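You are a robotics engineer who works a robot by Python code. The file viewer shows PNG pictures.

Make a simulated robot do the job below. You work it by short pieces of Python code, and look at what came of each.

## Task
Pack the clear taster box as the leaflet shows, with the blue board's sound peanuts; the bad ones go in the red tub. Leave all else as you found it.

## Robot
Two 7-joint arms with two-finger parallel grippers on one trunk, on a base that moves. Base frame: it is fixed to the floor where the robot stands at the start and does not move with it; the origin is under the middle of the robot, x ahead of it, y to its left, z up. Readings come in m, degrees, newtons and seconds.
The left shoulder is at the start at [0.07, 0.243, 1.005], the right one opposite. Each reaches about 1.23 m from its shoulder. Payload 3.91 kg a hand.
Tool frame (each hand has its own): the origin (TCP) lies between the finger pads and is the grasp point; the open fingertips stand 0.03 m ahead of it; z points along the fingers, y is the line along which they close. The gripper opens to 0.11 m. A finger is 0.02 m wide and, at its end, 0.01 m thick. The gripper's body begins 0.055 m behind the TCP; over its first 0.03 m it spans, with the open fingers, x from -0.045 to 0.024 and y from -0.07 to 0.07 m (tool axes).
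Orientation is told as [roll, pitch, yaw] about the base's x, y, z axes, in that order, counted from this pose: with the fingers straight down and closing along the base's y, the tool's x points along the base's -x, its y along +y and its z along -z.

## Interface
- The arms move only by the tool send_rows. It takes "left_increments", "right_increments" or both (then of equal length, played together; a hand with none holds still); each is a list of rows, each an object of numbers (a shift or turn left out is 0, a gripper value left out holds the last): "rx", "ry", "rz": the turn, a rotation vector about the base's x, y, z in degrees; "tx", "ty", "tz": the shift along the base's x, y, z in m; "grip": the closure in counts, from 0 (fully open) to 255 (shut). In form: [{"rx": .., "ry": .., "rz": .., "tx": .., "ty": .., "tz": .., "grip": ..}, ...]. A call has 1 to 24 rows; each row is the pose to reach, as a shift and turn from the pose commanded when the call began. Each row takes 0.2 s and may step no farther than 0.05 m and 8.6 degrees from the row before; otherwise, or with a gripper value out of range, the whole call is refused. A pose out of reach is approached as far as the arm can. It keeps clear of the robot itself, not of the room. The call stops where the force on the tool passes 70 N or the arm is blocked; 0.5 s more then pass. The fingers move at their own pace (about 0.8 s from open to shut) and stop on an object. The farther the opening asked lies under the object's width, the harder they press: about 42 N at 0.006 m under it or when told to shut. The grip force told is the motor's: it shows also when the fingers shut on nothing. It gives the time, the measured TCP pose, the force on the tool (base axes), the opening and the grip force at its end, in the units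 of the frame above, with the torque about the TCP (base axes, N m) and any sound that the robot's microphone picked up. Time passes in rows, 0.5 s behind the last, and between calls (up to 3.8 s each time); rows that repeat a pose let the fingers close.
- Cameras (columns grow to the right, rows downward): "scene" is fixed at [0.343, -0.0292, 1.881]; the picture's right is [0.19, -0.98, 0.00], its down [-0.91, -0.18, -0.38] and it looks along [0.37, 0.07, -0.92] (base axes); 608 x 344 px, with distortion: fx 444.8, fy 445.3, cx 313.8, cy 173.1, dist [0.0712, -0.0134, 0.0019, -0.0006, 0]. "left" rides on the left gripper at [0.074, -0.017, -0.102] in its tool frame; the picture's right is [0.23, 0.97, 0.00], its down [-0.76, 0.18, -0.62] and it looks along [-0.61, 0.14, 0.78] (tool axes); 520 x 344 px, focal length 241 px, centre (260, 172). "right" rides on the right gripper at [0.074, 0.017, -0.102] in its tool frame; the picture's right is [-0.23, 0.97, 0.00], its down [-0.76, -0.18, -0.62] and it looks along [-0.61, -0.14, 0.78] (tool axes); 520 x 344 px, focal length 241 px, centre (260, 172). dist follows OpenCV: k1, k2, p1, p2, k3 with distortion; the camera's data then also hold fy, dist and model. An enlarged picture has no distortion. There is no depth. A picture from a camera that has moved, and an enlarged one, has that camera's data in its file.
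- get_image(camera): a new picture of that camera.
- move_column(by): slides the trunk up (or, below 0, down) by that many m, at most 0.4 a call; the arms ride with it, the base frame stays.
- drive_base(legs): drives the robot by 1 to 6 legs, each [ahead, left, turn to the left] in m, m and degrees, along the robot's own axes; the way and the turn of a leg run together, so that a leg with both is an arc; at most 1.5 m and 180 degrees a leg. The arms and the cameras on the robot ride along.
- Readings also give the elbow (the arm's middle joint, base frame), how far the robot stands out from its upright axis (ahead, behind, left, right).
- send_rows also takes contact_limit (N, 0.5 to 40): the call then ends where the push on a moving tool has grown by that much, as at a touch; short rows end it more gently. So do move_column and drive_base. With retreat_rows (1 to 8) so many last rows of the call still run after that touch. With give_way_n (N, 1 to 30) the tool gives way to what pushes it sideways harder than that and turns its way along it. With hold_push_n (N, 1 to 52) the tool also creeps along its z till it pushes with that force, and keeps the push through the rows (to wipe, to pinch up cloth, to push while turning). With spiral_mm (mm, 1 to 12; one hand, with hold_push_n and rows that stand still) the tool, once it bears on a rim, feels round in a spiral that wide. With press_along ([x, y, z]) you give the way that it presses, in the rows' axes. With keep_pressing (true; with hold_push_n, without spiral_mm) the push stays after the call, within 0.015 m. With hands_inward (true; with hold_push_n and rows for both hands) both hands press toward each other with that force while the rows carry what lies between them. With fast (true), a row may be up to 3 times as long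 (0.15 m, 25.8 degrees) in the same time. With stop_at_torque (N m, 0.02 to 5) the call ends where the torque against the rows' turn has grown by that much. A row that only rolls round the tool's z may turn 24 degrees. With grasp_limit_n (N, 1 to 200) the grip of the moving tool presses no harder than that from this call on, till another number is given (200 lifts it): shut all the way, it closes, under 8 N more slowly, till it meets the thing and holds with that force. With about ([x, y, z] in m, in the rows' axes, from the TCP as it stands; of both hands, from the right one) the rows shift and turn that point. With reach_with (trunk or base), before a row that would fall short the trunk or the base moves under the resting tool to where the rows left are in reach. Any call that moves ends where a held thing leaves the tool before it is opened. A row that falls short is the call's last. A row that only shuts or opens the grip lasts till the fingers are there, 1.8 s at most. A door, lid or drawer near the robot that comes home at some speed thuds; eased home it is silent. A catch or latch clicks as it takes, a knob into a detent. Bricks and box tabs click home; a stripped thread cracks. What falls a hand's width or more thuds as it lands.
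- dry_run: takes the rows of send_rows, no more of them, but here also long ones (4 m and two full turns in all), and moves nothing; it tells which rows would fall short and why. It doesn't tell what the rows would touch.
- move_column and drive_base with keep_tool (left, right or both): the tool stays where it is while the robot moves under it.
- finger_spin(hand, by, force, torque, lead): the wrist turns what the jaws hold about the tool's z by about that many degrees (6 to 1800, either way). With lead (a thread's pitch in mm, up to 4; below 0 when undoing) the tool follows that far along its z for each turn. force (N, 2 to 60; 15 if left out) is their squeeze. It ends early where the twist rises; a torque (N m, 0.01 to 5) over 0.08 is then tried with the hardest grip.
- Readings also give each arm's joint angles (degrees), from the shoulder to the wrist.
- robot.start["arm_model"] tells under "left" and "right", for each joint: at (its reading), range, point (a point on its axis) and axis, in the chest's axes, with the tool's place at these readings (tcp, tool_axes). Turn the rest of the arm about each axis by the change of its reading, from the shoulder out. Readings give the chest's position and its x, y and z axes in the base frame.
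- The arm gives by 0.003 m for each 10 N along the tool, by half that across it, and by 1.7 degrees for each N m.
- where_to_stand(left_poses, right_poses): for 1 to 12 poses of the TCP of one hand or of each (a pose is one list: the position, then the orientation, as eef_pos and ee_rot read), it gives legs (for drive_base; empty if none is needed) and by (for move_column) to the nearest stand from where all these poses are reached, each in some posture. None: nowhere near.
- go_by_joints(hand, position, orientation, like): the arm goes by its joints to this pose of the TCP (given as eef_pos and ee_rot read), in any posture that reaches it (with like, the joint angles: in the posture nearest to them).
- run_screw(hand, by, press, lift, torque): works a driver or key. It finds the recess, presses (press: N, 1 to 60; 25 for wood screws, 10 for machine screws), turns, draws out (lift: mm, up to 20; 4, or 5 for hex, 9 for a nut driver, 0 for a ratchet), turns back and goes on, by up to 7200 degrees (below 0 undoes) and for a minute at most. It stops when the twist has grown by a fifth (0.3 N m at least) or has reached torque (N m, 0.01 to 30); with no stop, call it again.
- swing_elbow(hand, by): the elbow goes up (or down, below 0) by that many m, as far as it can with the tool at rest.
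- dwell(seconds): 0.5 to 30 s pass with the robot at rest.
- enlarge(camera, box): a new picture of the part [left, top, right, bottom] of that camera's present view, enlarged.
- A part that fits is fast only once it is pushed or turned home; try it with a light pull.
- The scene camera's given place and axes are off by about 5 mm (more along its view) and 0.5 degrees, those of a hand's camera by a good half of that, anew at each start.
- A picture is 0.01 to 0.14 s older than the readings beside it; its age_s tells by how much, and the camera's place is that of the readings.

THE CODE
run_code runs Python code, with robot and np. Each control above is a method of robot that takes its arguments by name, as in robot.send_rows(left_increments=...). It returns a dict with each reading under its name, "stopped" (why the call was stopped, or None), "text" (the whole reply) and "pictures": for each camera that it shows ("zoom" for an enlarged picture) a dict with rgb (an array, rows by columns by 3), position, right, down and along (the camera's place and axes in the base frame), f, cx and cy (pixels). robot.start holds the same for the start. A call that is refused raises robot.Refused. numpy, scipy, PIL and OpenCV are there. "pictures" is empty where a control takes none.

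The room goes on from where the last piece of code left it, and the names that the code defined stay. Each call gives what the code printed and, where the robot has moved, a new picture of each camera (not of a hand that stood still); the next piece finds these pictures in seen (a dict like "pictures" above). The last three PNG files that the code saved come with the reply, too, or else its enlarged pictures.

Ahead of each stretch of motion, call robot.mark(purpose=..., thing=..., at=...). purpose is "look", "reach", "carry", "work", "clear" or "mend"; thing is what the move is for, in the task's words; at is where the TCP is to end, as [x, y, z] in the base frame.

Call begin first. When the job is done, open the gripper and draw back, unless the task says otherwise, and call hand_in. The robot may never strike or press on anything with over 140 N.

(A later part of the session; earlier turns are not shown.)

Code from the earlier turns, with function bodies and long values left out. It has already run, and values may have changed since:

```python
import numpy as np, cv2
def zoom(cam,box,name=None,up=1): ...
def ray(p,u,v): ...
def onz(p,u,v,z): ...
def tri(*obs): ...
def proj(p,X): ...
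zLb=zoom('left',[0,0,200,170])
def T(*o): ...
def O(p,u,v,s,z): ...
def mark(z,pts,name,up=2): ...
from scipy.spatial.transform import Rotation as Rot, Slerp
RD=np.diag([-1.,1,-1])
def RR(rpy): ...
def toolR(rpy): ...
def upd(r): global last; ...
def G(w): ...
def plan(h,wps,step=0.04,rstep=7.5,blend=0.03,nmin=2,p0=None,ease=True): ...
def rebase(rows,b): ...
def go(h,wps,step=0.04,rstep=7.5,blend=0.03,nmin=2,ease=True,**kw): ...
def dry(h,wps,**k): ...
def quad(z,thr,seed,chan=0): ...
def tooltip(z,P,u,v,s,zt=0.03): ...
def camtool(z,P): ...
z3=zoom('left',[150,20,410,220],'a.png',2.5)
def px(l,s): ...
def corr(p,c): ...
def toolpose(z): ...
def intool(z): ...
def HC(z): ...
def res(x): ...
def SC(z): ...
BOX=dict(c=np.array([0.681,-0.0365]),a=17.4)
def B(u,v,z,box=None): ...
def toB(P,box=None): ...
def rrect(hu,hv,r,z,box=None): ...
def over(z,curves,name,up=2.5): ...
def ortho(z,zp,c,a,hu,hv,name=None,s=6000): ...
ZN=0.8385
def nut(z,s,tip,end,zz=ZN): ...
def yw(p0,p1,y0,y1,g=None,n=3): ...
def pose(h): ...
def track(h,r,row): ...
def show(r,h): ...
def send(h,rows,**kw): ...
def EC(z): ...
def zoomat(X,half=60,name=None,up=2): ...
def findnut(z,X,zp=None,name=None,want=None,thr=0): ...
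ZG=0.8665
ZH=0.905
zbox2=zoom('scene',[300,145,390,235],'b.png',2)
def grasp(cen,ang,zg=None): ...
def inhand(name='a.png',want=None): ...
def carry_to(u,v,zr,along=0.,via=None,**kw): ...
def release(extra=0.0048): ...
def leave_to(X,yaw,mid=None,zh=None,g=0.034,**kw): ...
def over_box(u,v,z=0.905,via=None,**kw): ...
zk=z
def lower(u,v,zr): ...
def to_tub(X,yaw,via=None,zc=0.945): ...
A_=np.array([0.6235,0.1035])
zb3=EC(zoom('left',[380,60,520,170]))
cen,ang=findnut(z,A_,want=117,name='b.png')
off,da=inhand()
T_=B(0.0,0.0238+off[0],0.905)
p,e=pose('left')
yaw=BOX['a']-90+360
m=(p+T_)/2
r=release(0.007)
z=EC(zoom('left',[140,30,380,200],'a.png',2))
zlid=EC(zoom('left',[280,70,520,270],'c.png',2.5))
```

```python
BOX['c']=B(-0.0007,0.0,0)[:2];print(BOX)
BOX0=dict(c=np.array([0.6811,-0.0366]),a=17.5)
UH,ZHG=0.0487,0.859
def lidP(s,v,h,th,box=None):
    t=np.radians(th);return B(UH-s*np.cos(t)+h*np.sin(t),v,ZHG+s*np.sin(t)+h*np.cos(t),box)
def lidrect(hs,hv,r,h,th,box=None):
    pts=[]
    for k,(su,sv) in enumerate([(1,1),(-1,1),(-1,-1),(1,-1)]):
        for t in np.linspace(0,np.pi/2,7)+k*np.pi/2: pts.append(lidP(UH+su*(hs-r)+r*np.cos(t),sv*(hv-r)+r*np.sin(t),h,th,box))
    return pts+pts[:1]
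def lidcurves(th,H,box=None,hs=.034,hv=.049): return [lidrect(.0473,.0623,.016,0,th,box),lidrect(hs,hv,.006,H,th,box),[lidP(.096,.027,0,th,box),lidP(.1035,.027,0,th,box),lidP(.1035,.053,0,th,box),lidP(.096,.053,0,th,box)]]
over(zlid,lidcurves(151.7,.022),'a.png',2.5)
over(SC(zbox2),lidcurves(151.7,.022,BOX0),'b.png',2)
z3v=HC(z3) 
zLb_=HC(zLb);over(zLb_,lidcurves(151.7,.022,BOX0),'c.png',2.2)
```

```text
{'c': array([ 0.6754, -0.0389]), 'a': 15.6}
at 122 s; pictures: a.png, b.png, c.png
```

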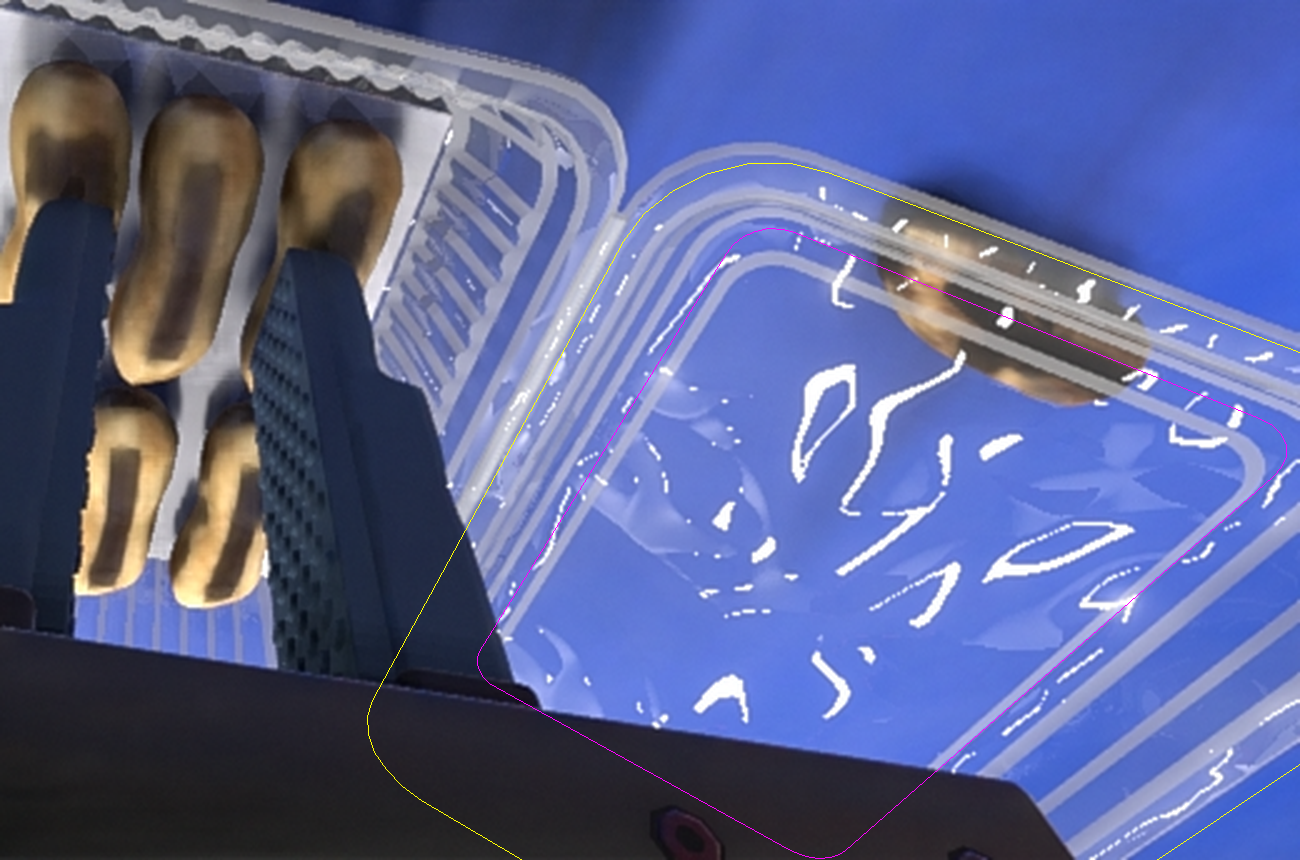

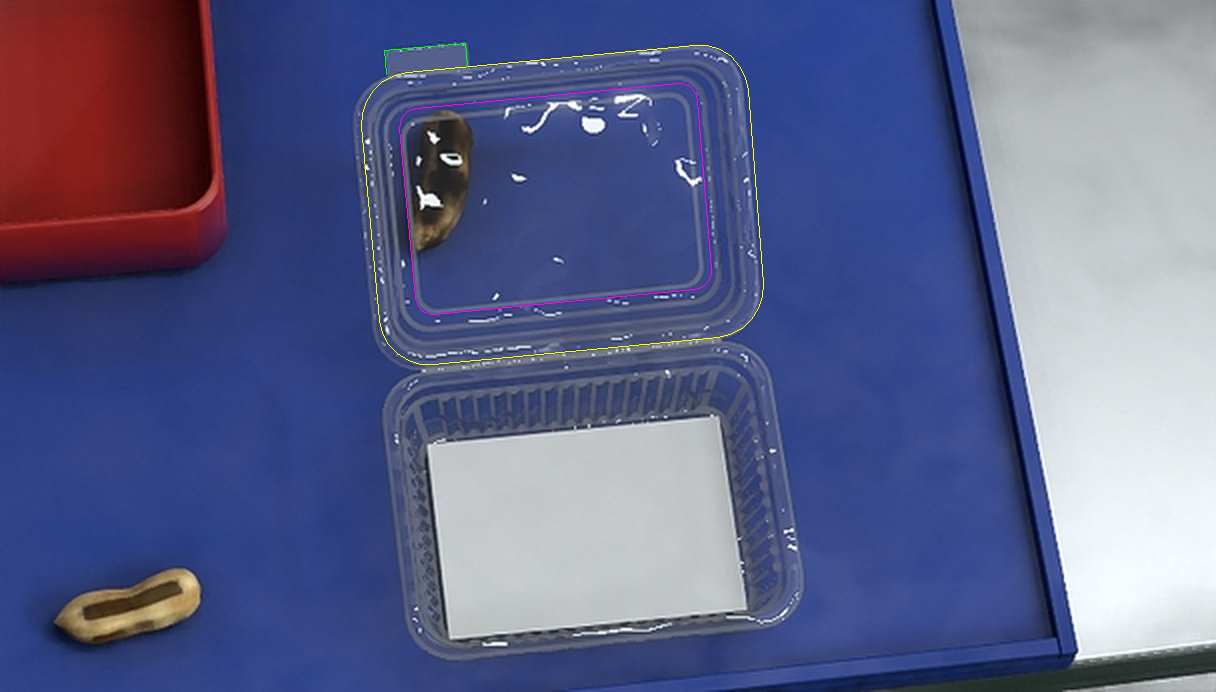

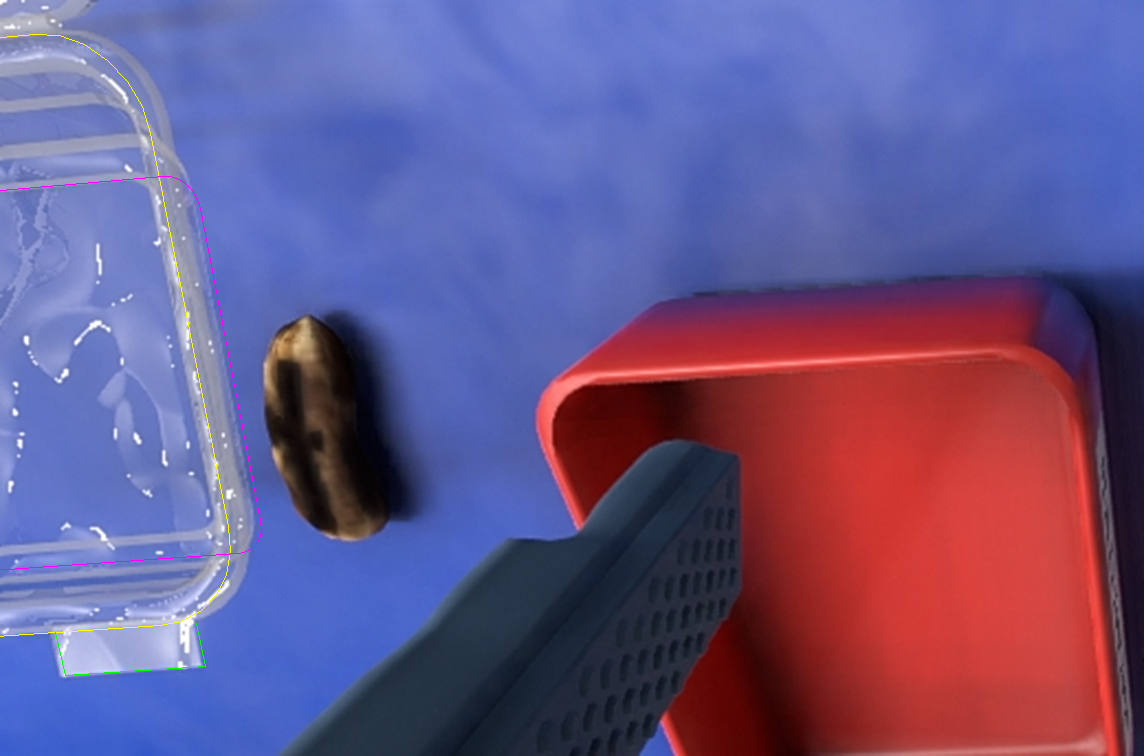

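```python
def tolid(X,th,box=None):
    u,v,z=toB(X,box);t=np.radians(th);d=np.array([u-UH,z-ZHG]);return np.array([d@[-np.cos(t),np.sin(t)],v,d@[np.sin(t),np.cos(t)]])
for a,b in [((403,118),(214,537)),((421,314),(150,176)),((388,105),(238,573)),((405,331),(172,141))]:
    X=T((SC(zbox2),*a,2),(zLb_,*b,2.2));print(tolid(X,151.7,BOX0))
over(zlid,lidcurves(151.7,.016,hs=.0315,hv=.047),'a.png',2.5)
over(zLb_,lidcurves(151.7,.016,BOX0,hs=.0315,hv=.047),'c.png',2.2)
over(HC(zoom('left',[0,0,120,130])) if False else zk,lidcurves(151.7,.016,hs=.0315,hv=.047),'b.png',2.5)
```

```text
[0.7859 0.0471 0.8867] [0.0002, 0.0002]
[0.0805 0.0483 0.0118]
[0.7339 0.0302 0.8544] [0.0007, 0.0007]
[0.017  0.0478 0.0143]
[0.7887 0.0528 0.8908] [0.0009, 0.0009]
[0.0863 0.0529 0.0103]
[0.7277 0.0342 0.8525] [0.0007, 0.0007]
[0.0119 0.0535 0.0138]
at 122 s; pictures: a.png, c.png, b.png
```

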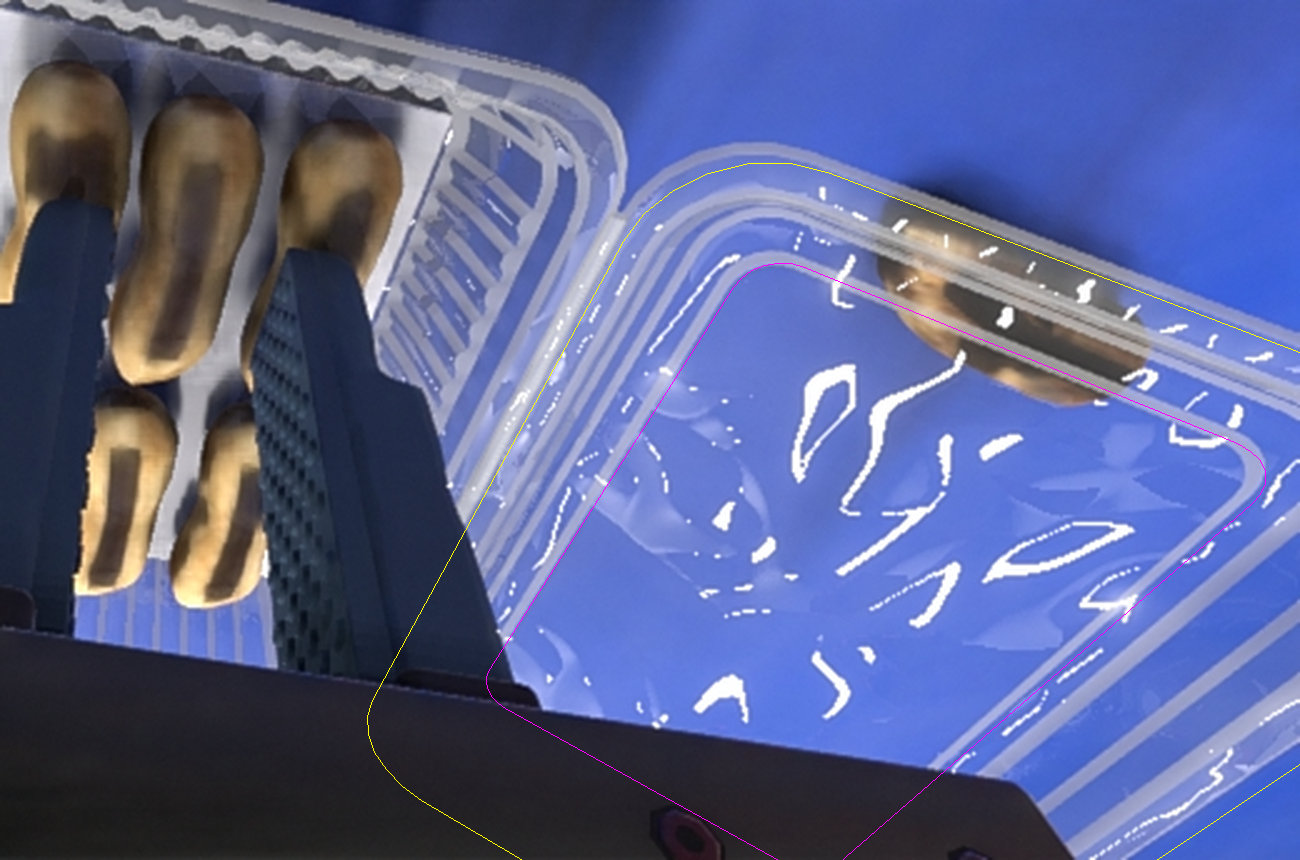

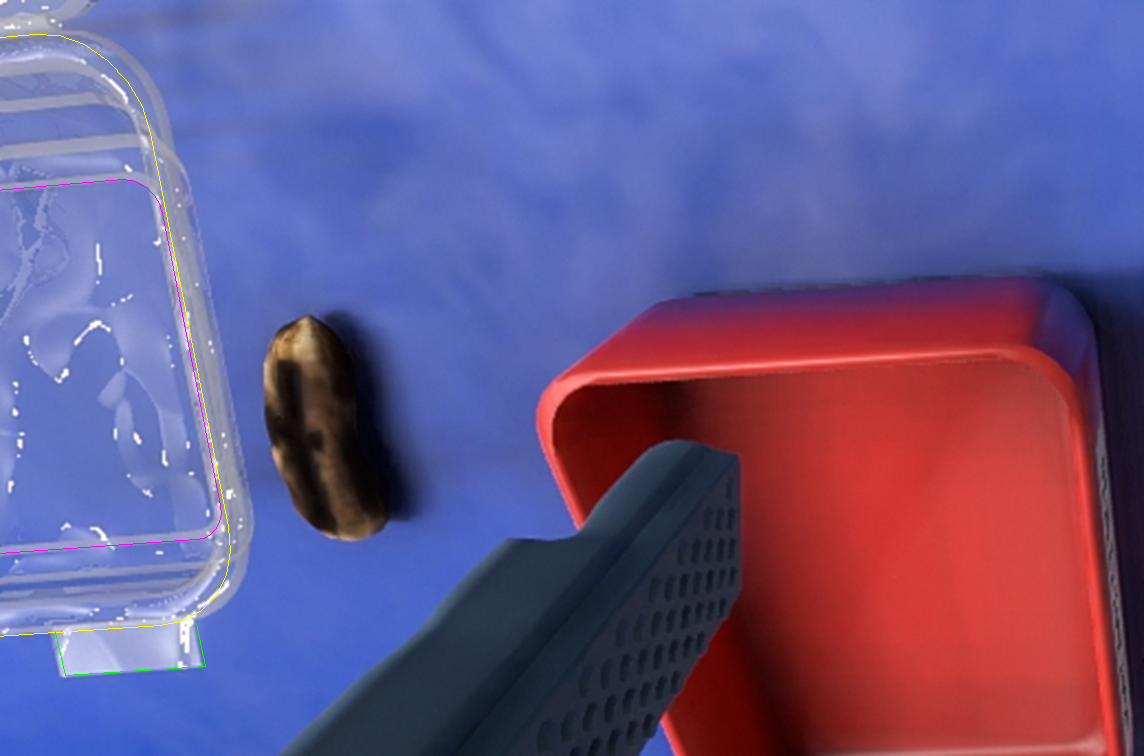

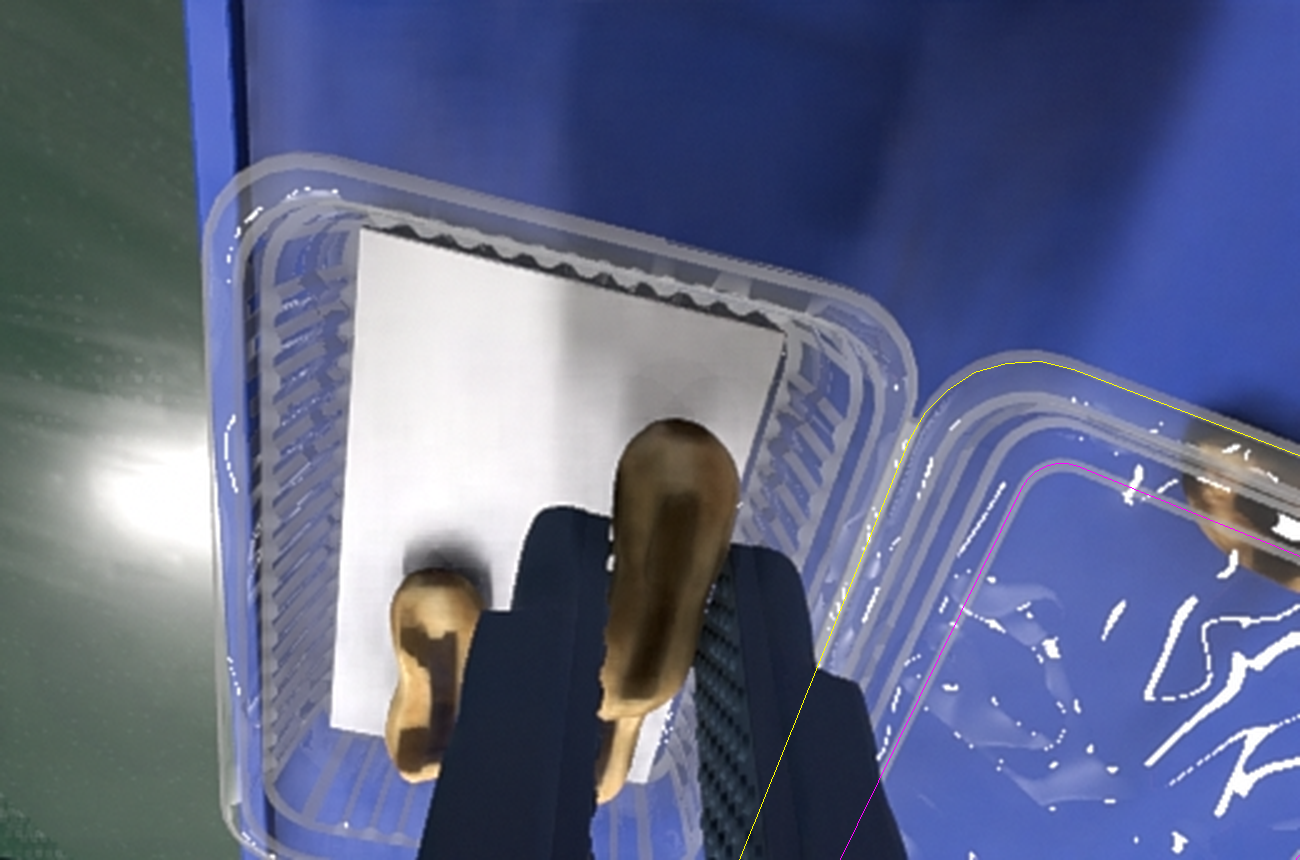

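```python
HD=0.0145;DZ=0.002
def tiltR(phi):
    a=np.radians(BOX['a']);v=np.array([-np.sin(a),np.cos(a),0])
    return Rot.from_rotvec(v*np.radians(phi))*RR([0,0,BOX['a']-90])
def tcp_for(Cn,phi):
    R=tiltR(phi);M=R.as_matrix()@RD
    return np.array(Cn)-0.03*M[:,2]+0.009*M[:,1],R.as_euler('xyz',degrees=True)
def lidpose(th,v=0.0):
    phi=float(np.interp(th,[35,125],[0,40]));M=tiltR(phi).as_matrix()@RD
    Cn=lidP(.085,v,HD,th)+0.009*M[:,2] if th>130 else lidP(.076,v,HD,th)
    return tcp_for(Cn+[0,0,DZ],phi)
p,e=pose('left')
w1=tcp_for(B(0.06,0.012,0.935),18);w2=tcp_for(B(0.152,0,0.935),40);w3=tcp_for(B(0.152,0,0.899),40);w4=lidpose(160)
wps=[([p[0],p[1],0.93],None,None),(*w1,255),(*w2,None),(*w3,None),(*w4,None)]
for w in wps: print(w)
dry('left',wps+[(*lidpose(t),None) for t in (140,120,90,60,30,0)],blend=0.02)
```

```text
([np.float64(0.6684615205406068), np.float64(-0.01659725754756764), 0.93], None, None)
(array([ 0.7472, -0.0064,  0.9608]), array([-18. ,   0. , -74.4]), 255)
(array([0.8471, 0.009 , 0.9522]), array([-40. ,   0. , -74.4]), None)
(array([0.8471, 0.009 , 0.9162]), array([-40. ,   0. , -74.4]), None)
(array([0.8237, 0.0025, 0.8867]), array([-40. ,   0. , -74.4]), None)
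17 every row is in reach
at 122 s; pictures: scene
```

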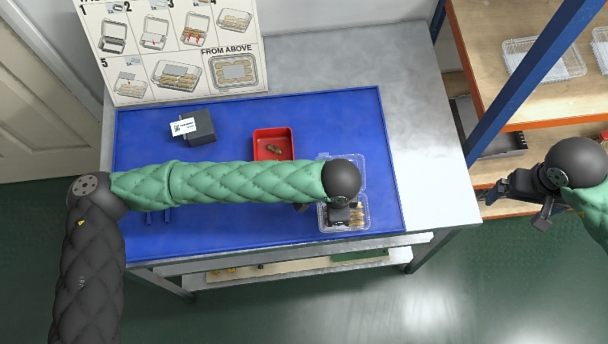

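```python
robot.mark(purpose='reach',thing='lid of the clear taster box',at=list(w4[0]))
r=go('left',wps,blend=0.018,step=0.024)
print(r['left_joint angles'])
z=EC(zoom('left',[100,30,400,230]));over(z,lidcurves(151.7,HD,hs=.0315,hv=.047),'a.png',2.5)
zb_=SC(zoom('scene',[308,185,382,235]));ortho(zb_,0.840,BOX['c'],BOX['a'],0.06,0.075,'b.png',6000);
```

```text
left est [0.8237 0.0024 0.8863] [-40.    0.  -74.4] read [0.8236, 0.002, 0.8851] F [-0.2, -0.3, -0.2] gap 0.0002 gf 12.3 elbow [0.583, 0.3979, 1.0665] J7 -20.7 t 125.6
[82.3, 20.7, -87.3, 71.3, 119.8, -102.9, -20.7]
at 126 s; pictures: scene, left, a.png, b.png
```

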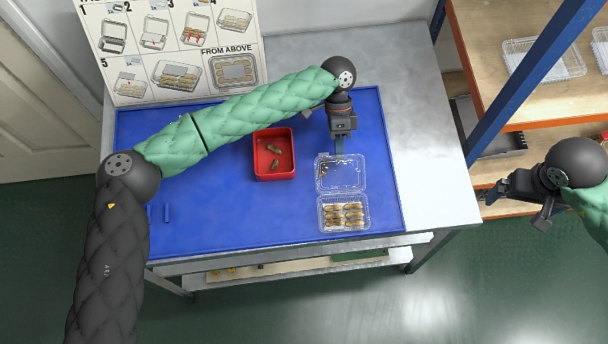

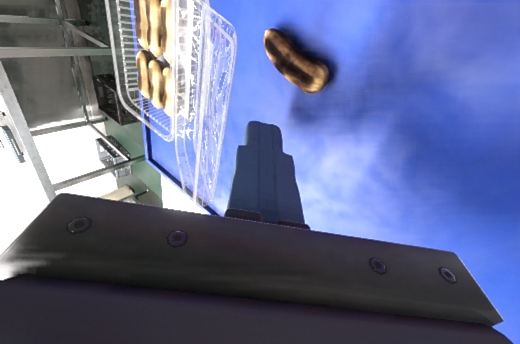

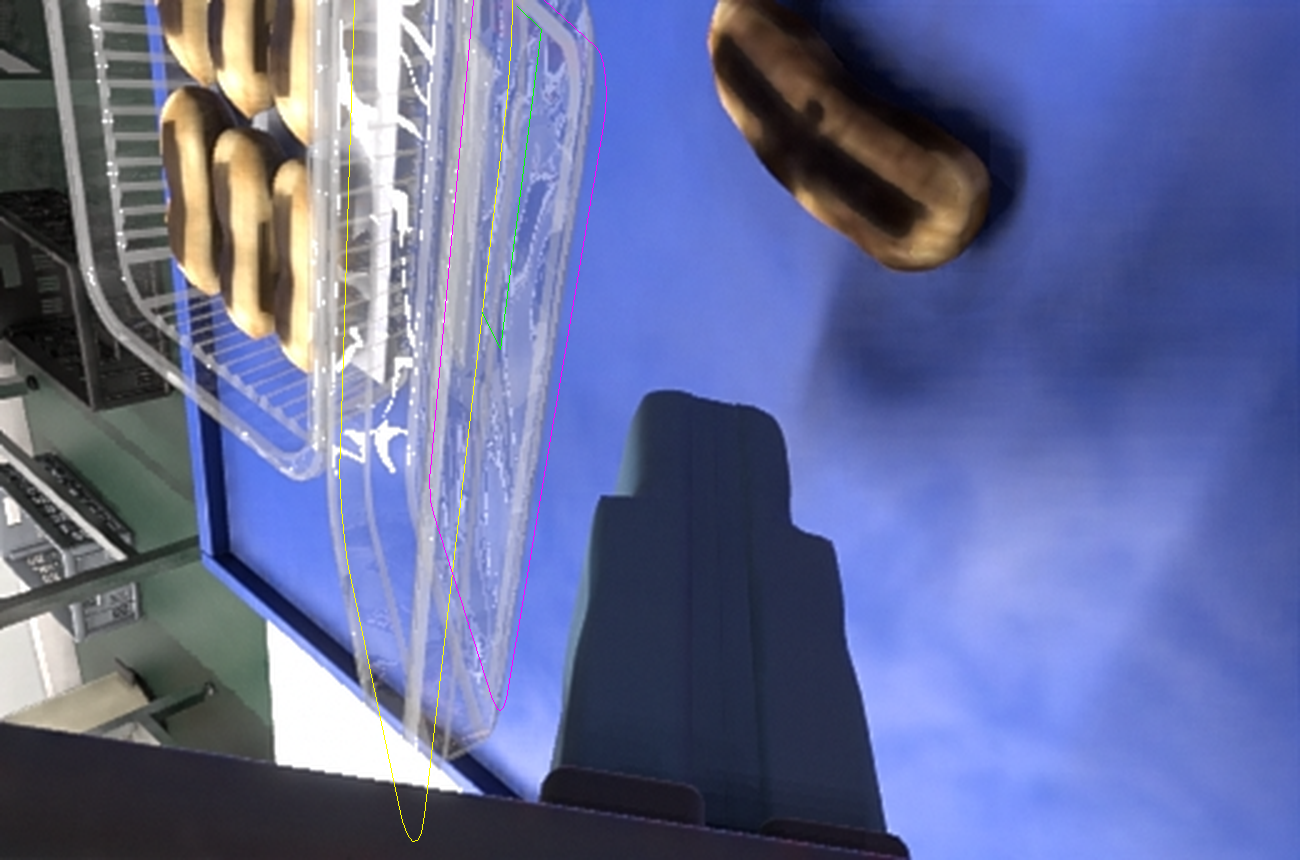

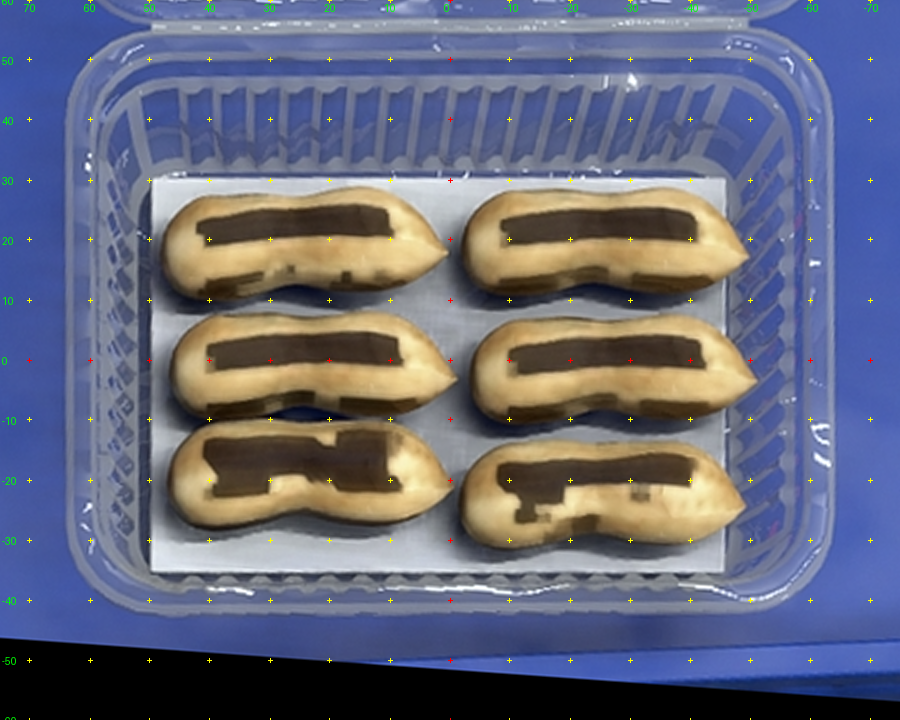

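```python
def sweep(ths,**kw):
    P0,E0=pose('left');rows=[]
    for t in ths:
        p,e=lidpose(t);d=p-P0;rv=(RR(e)*RR(E0).inv()).as_rotvec(degrees=True)
        rows.append(dict(tx=float(d[0]),ty=float(d[1]),tz=float(d[2]),rx=float(rv[0]),ry=float(rv[1]),rz=float(rv[2])))
    return send('left',rows,**kw)
robot.mark(purpose='work',thing='shut the lid of the clear taster box',at=list(lidpose(0)[0]))
r=sweep([156,151,146,140,134,127,120,113,106,99,93,89])
z=EC(zoom('left',[60,0,400,225]));over(z,lidcurves(89,HD,hs=.0315,hv=.047)+[rrect(.0473,.0623,.016,.858)],'a.png',2.5)
zb_=SC(zoom('scene',[308,180,388,238]));ortho(zb_,0.840,BOX['c'],BOX['a'],0.07,0.075,'b.png',6000);
```

```text
left est [ 0.755  -0.0164  0.9609] [-23.9   0.  -74.5] read [0.7559, -0.0151, 0.9608] F [0.0, 0.6, 0.1] gap 0.0002 gf 12.4 elbow [0.5743, 0.4447, 1.1283] J7 -8.1 t 128.5
at 128 s; pictures: scene, left, a.png, b.png
```

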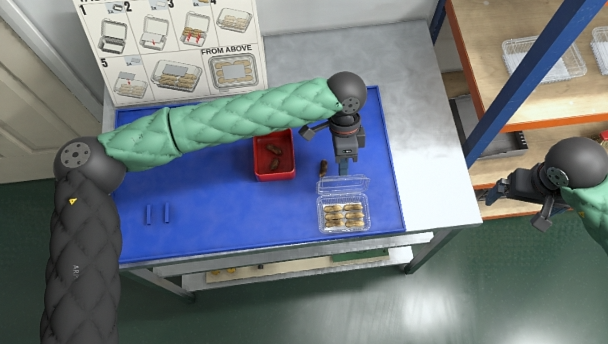

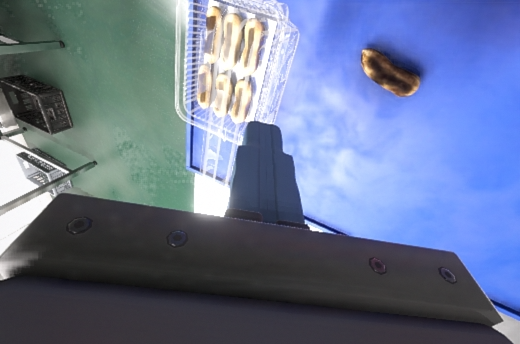

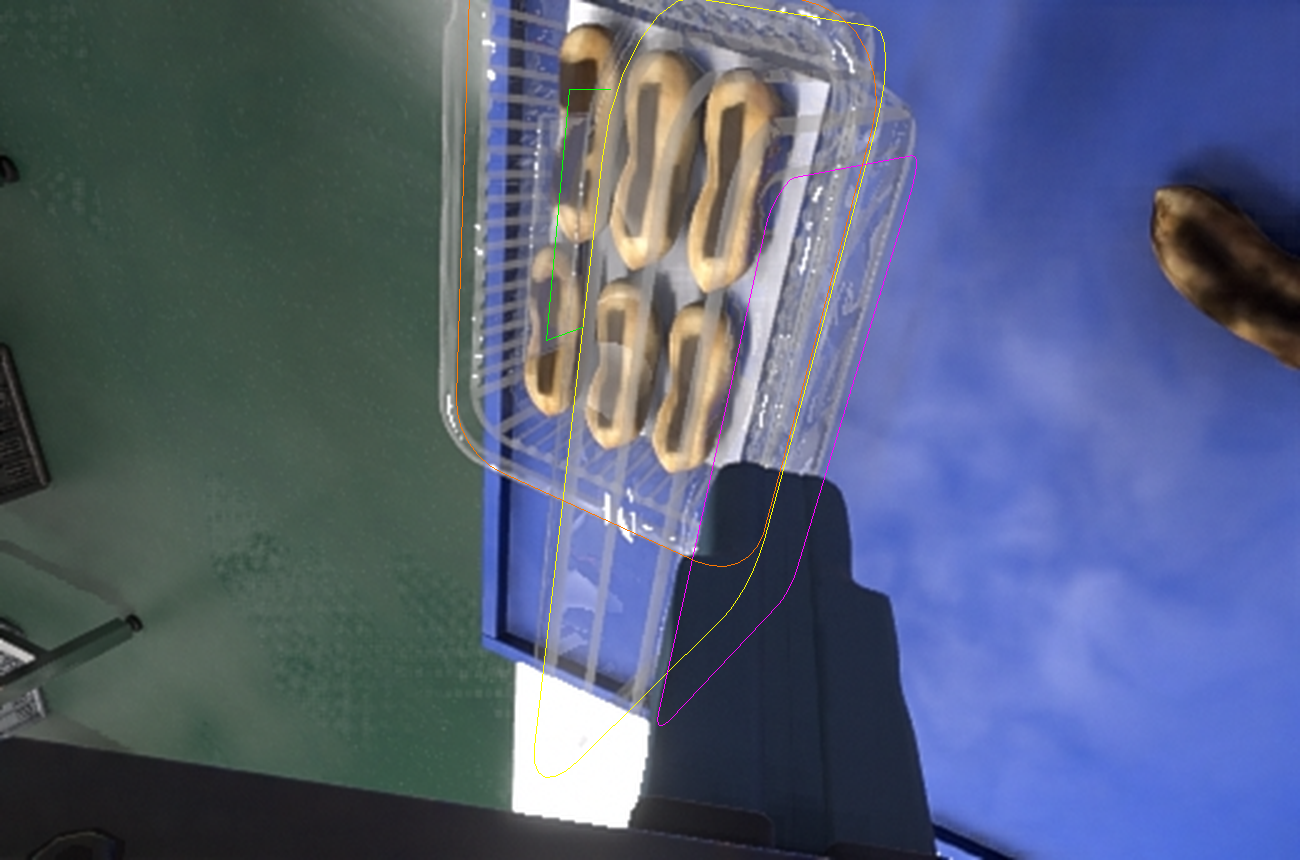

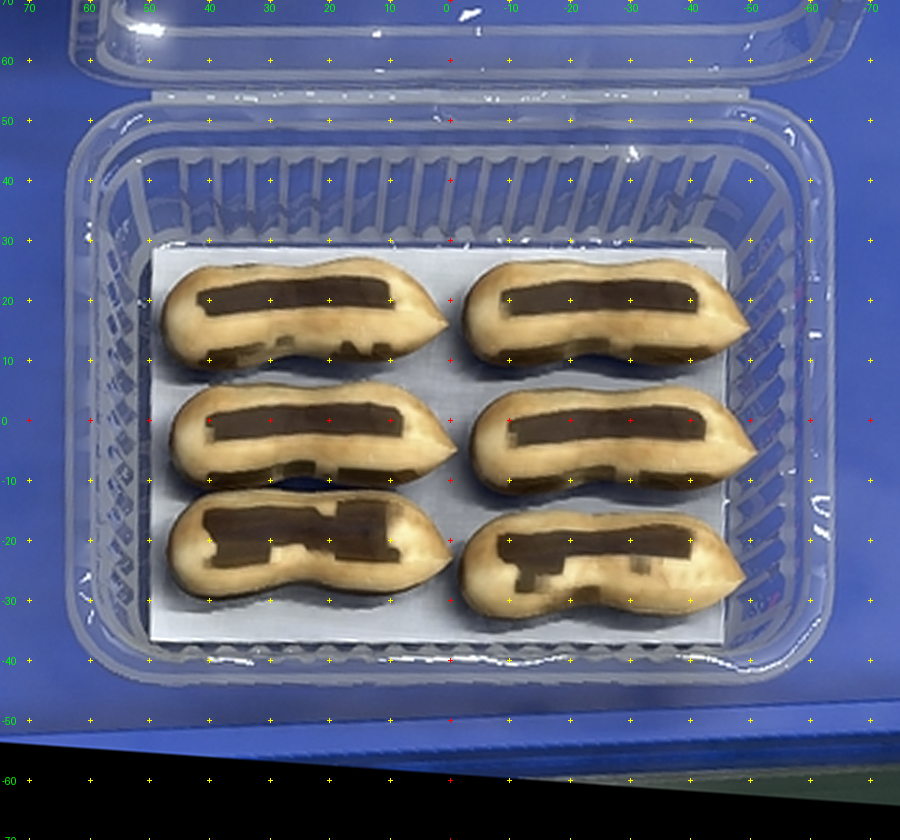

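```python
BOX['c']=B(-0.0018,0.0,0)[:2]
r=sweep([85,79,72,65,58,51,44,37,30,23,17,12,9])
z=EC(zoom('left',[100,0,400,200]));over(z,lidcurves(9,HD,hs=.0315,hv=.047)+[rrect(.0473,.0623,.016,.858)],'a.png',2.5)
print(toB(pose('left')[0]))
```

```text
left est [ 0.659  -0.0432  0.917 ] [  0.   -0.1 -74.4] read [0.6586, -0.0425, 0.9164] F [0.0, -0.5, -0.2] gap 0.0002 gf 12.6 elbow [0.5689, 0.4545, 1.1493] J7 10.7 t 131.4
[-0.0152  0.0003  0.917 ]
at 131 s; pictures: scene, left, a.png
```

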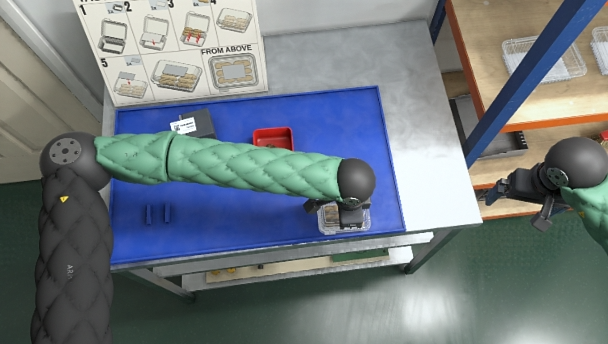

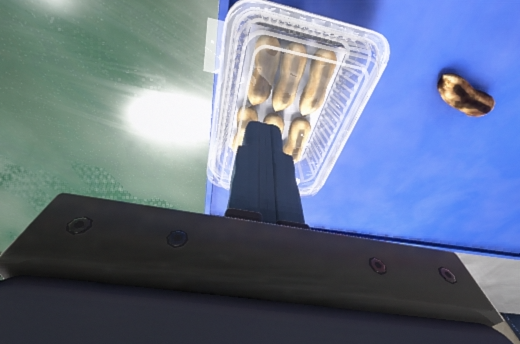

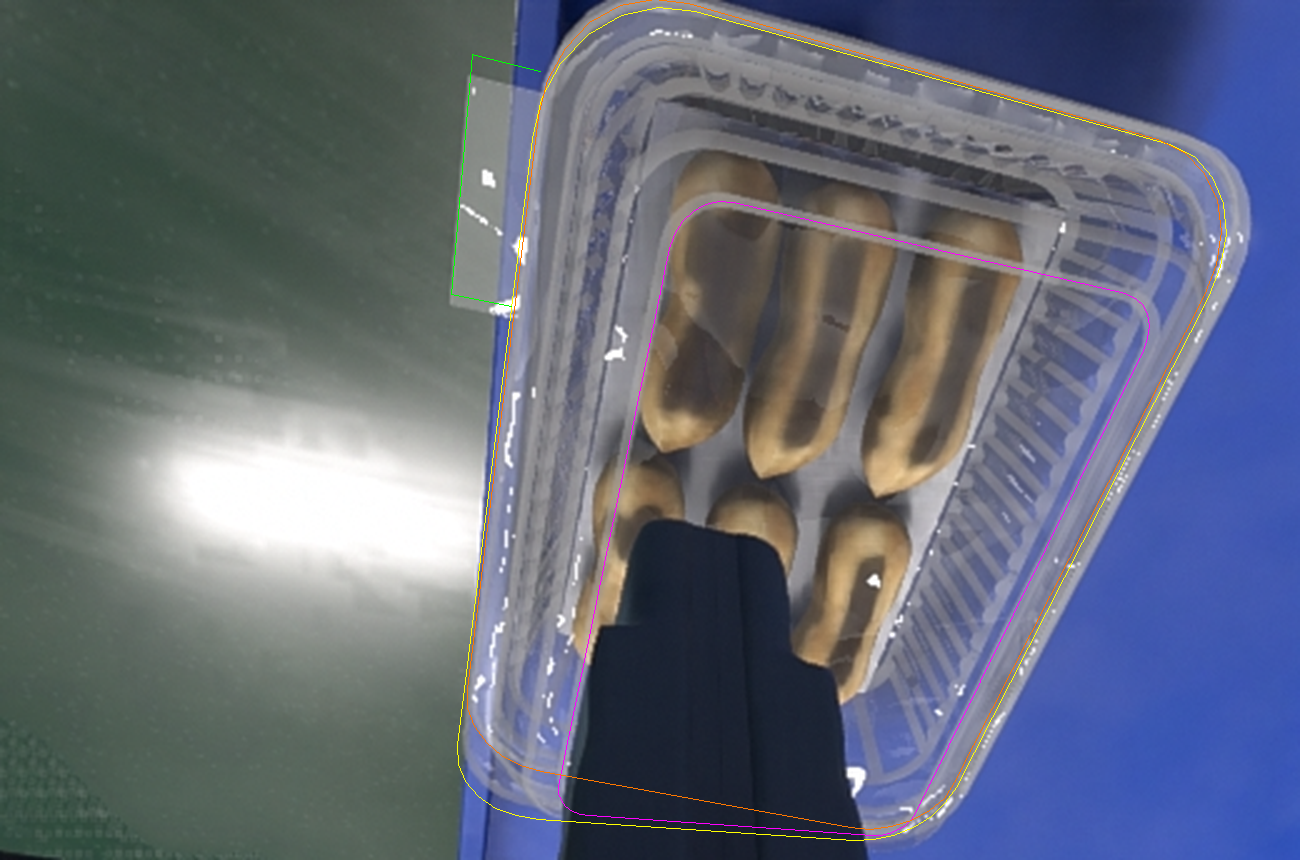

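```python
robot.mark(purpose='work',thing='press the lid of the clear taster box home',at=list(B(-0.018,0,0.903)))
r=go('left',[(B(-0.018,0,0.907),None,None),(B(-0.018,0,0.896),None,None)],step=0.002,blend=0.002,ease=False,contact_limit=14)
print(r['text'][-400:])
z=EC(zoom('left',[100,0,400,200]));over(z,lidcurves(0,HD,hs=.0315,hv=.047),'a.png',2.5)
```

```text
left est [ 0.6573 -0.0448  0.911 ] [  0.1  -0.1 -74.5] read [0.6573, -0.0448, 0.911] F [-0.4, -1.0, 3.2] gap 0.0002 gf 12.4 elbow [0.5714, 0.452, 1.1439] J7 11.0 t 133.5
   | heard: click
   | stopped in row 8 (left hand): the force on the tool changed by as much as was asked; the commanded pose now lies on the row's line, as far along as the tool got
, up): [-0.581, 0.359]
robot x, y, heading: [-0.0009, 0.0031, 0.2]
stands out: [0.779, 0.27, 0.526, 0.804]
chest position: [0.0105, -0.0031, 1.1342]
chest axes: [[1.0, 0.0, -0.0095], [0.0, 1.0, 0.0027], [0.0095, -0.0027, 1.0]]
heard: click
stopped in row 8 (left hand): the force on the tool changed by as much as was asked; the commanded pose now lies on the row's line, as far along as the tool got
at 134 s; pictures: scene, left, a.png
```

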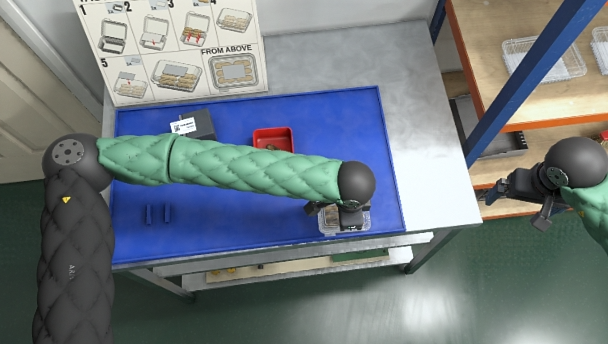

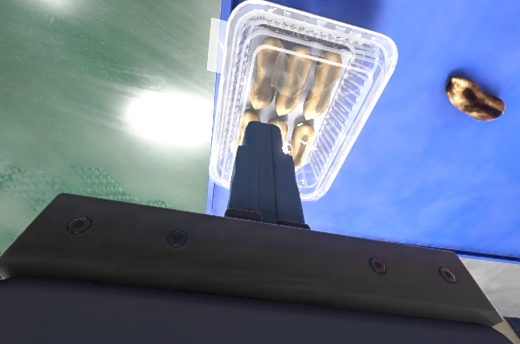

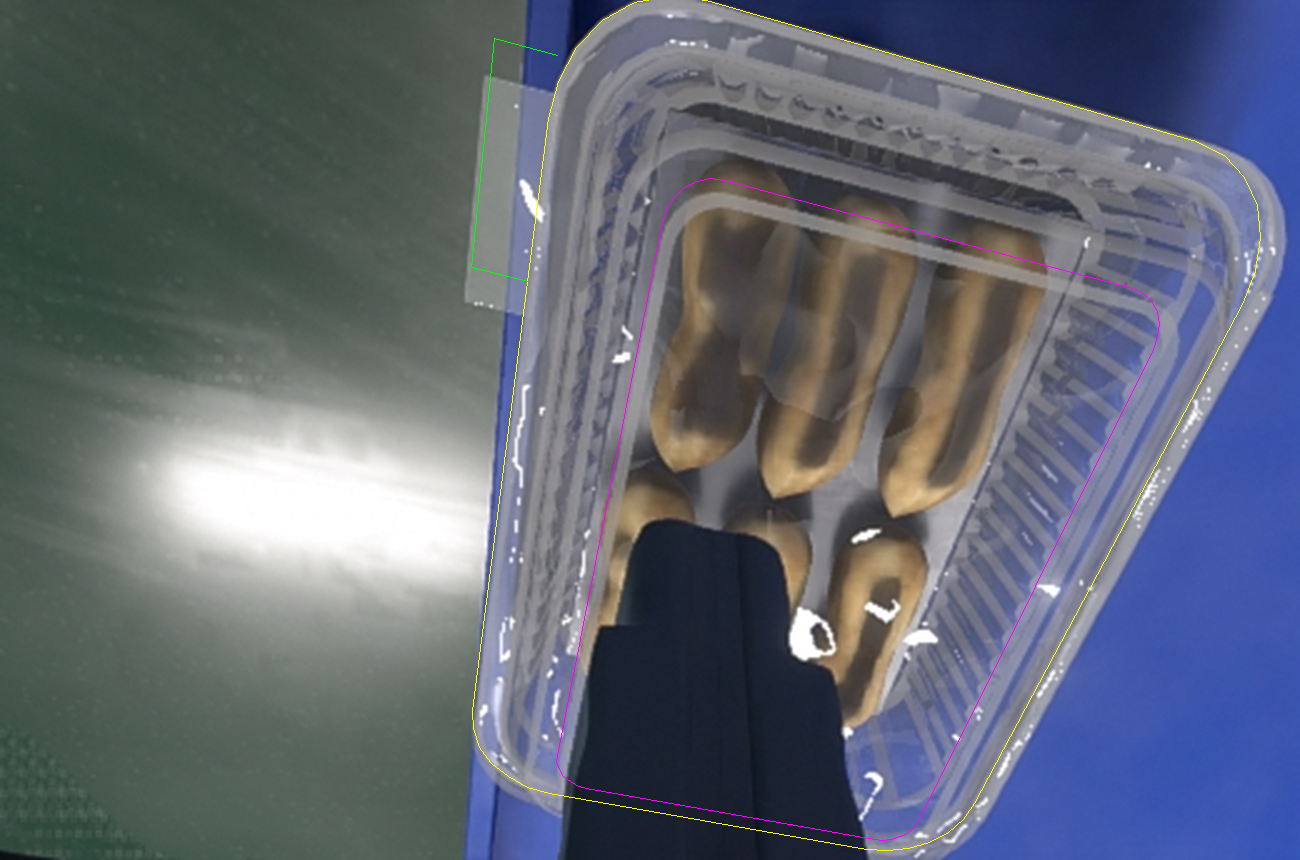

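```python
X_=np.array([0.7865,0.038])
robot.mark(purpose='reach',thing='bad (blackened) peanut',at=[*X_,ZG])
p,e=pose('left')
r=go('left',[([p[0],p[1],0.945],None,G(0.01)),([*X_,0.94],[0,0,-8],G(0.036)),([*X_,ZH],[0,0,-2],None)],blend=0.025,step=0.03)
z=zoomat([*X_,ZN],70,'a.png');cen,ang=findnut(z,X_,want=0,name='c.png',thr=-8)
zb_=SC(zoom('scene',[308,188,382,240]));over(zb_,lidcurves(0,HD,hs=.0315,hv=.047),'b.png',2.3);zshut=zb_
```

```text
left est [0.7864 0.0382 0.9046] [ 0. -0. -2.] read [0.786, 0.0386, 0.9035] F [-0.7, -0.6, -0.7] gap 0.0352 gf 0.1 elbow [0.5525, 0.4882, 1.1394] J7 66.0 t 136.7
nut [0.7894 0.034 ] dir 1.4 len 0.0522 wid 0.0185
at 137 s; pictures: scene, left, a.png, c.png, b.png
```

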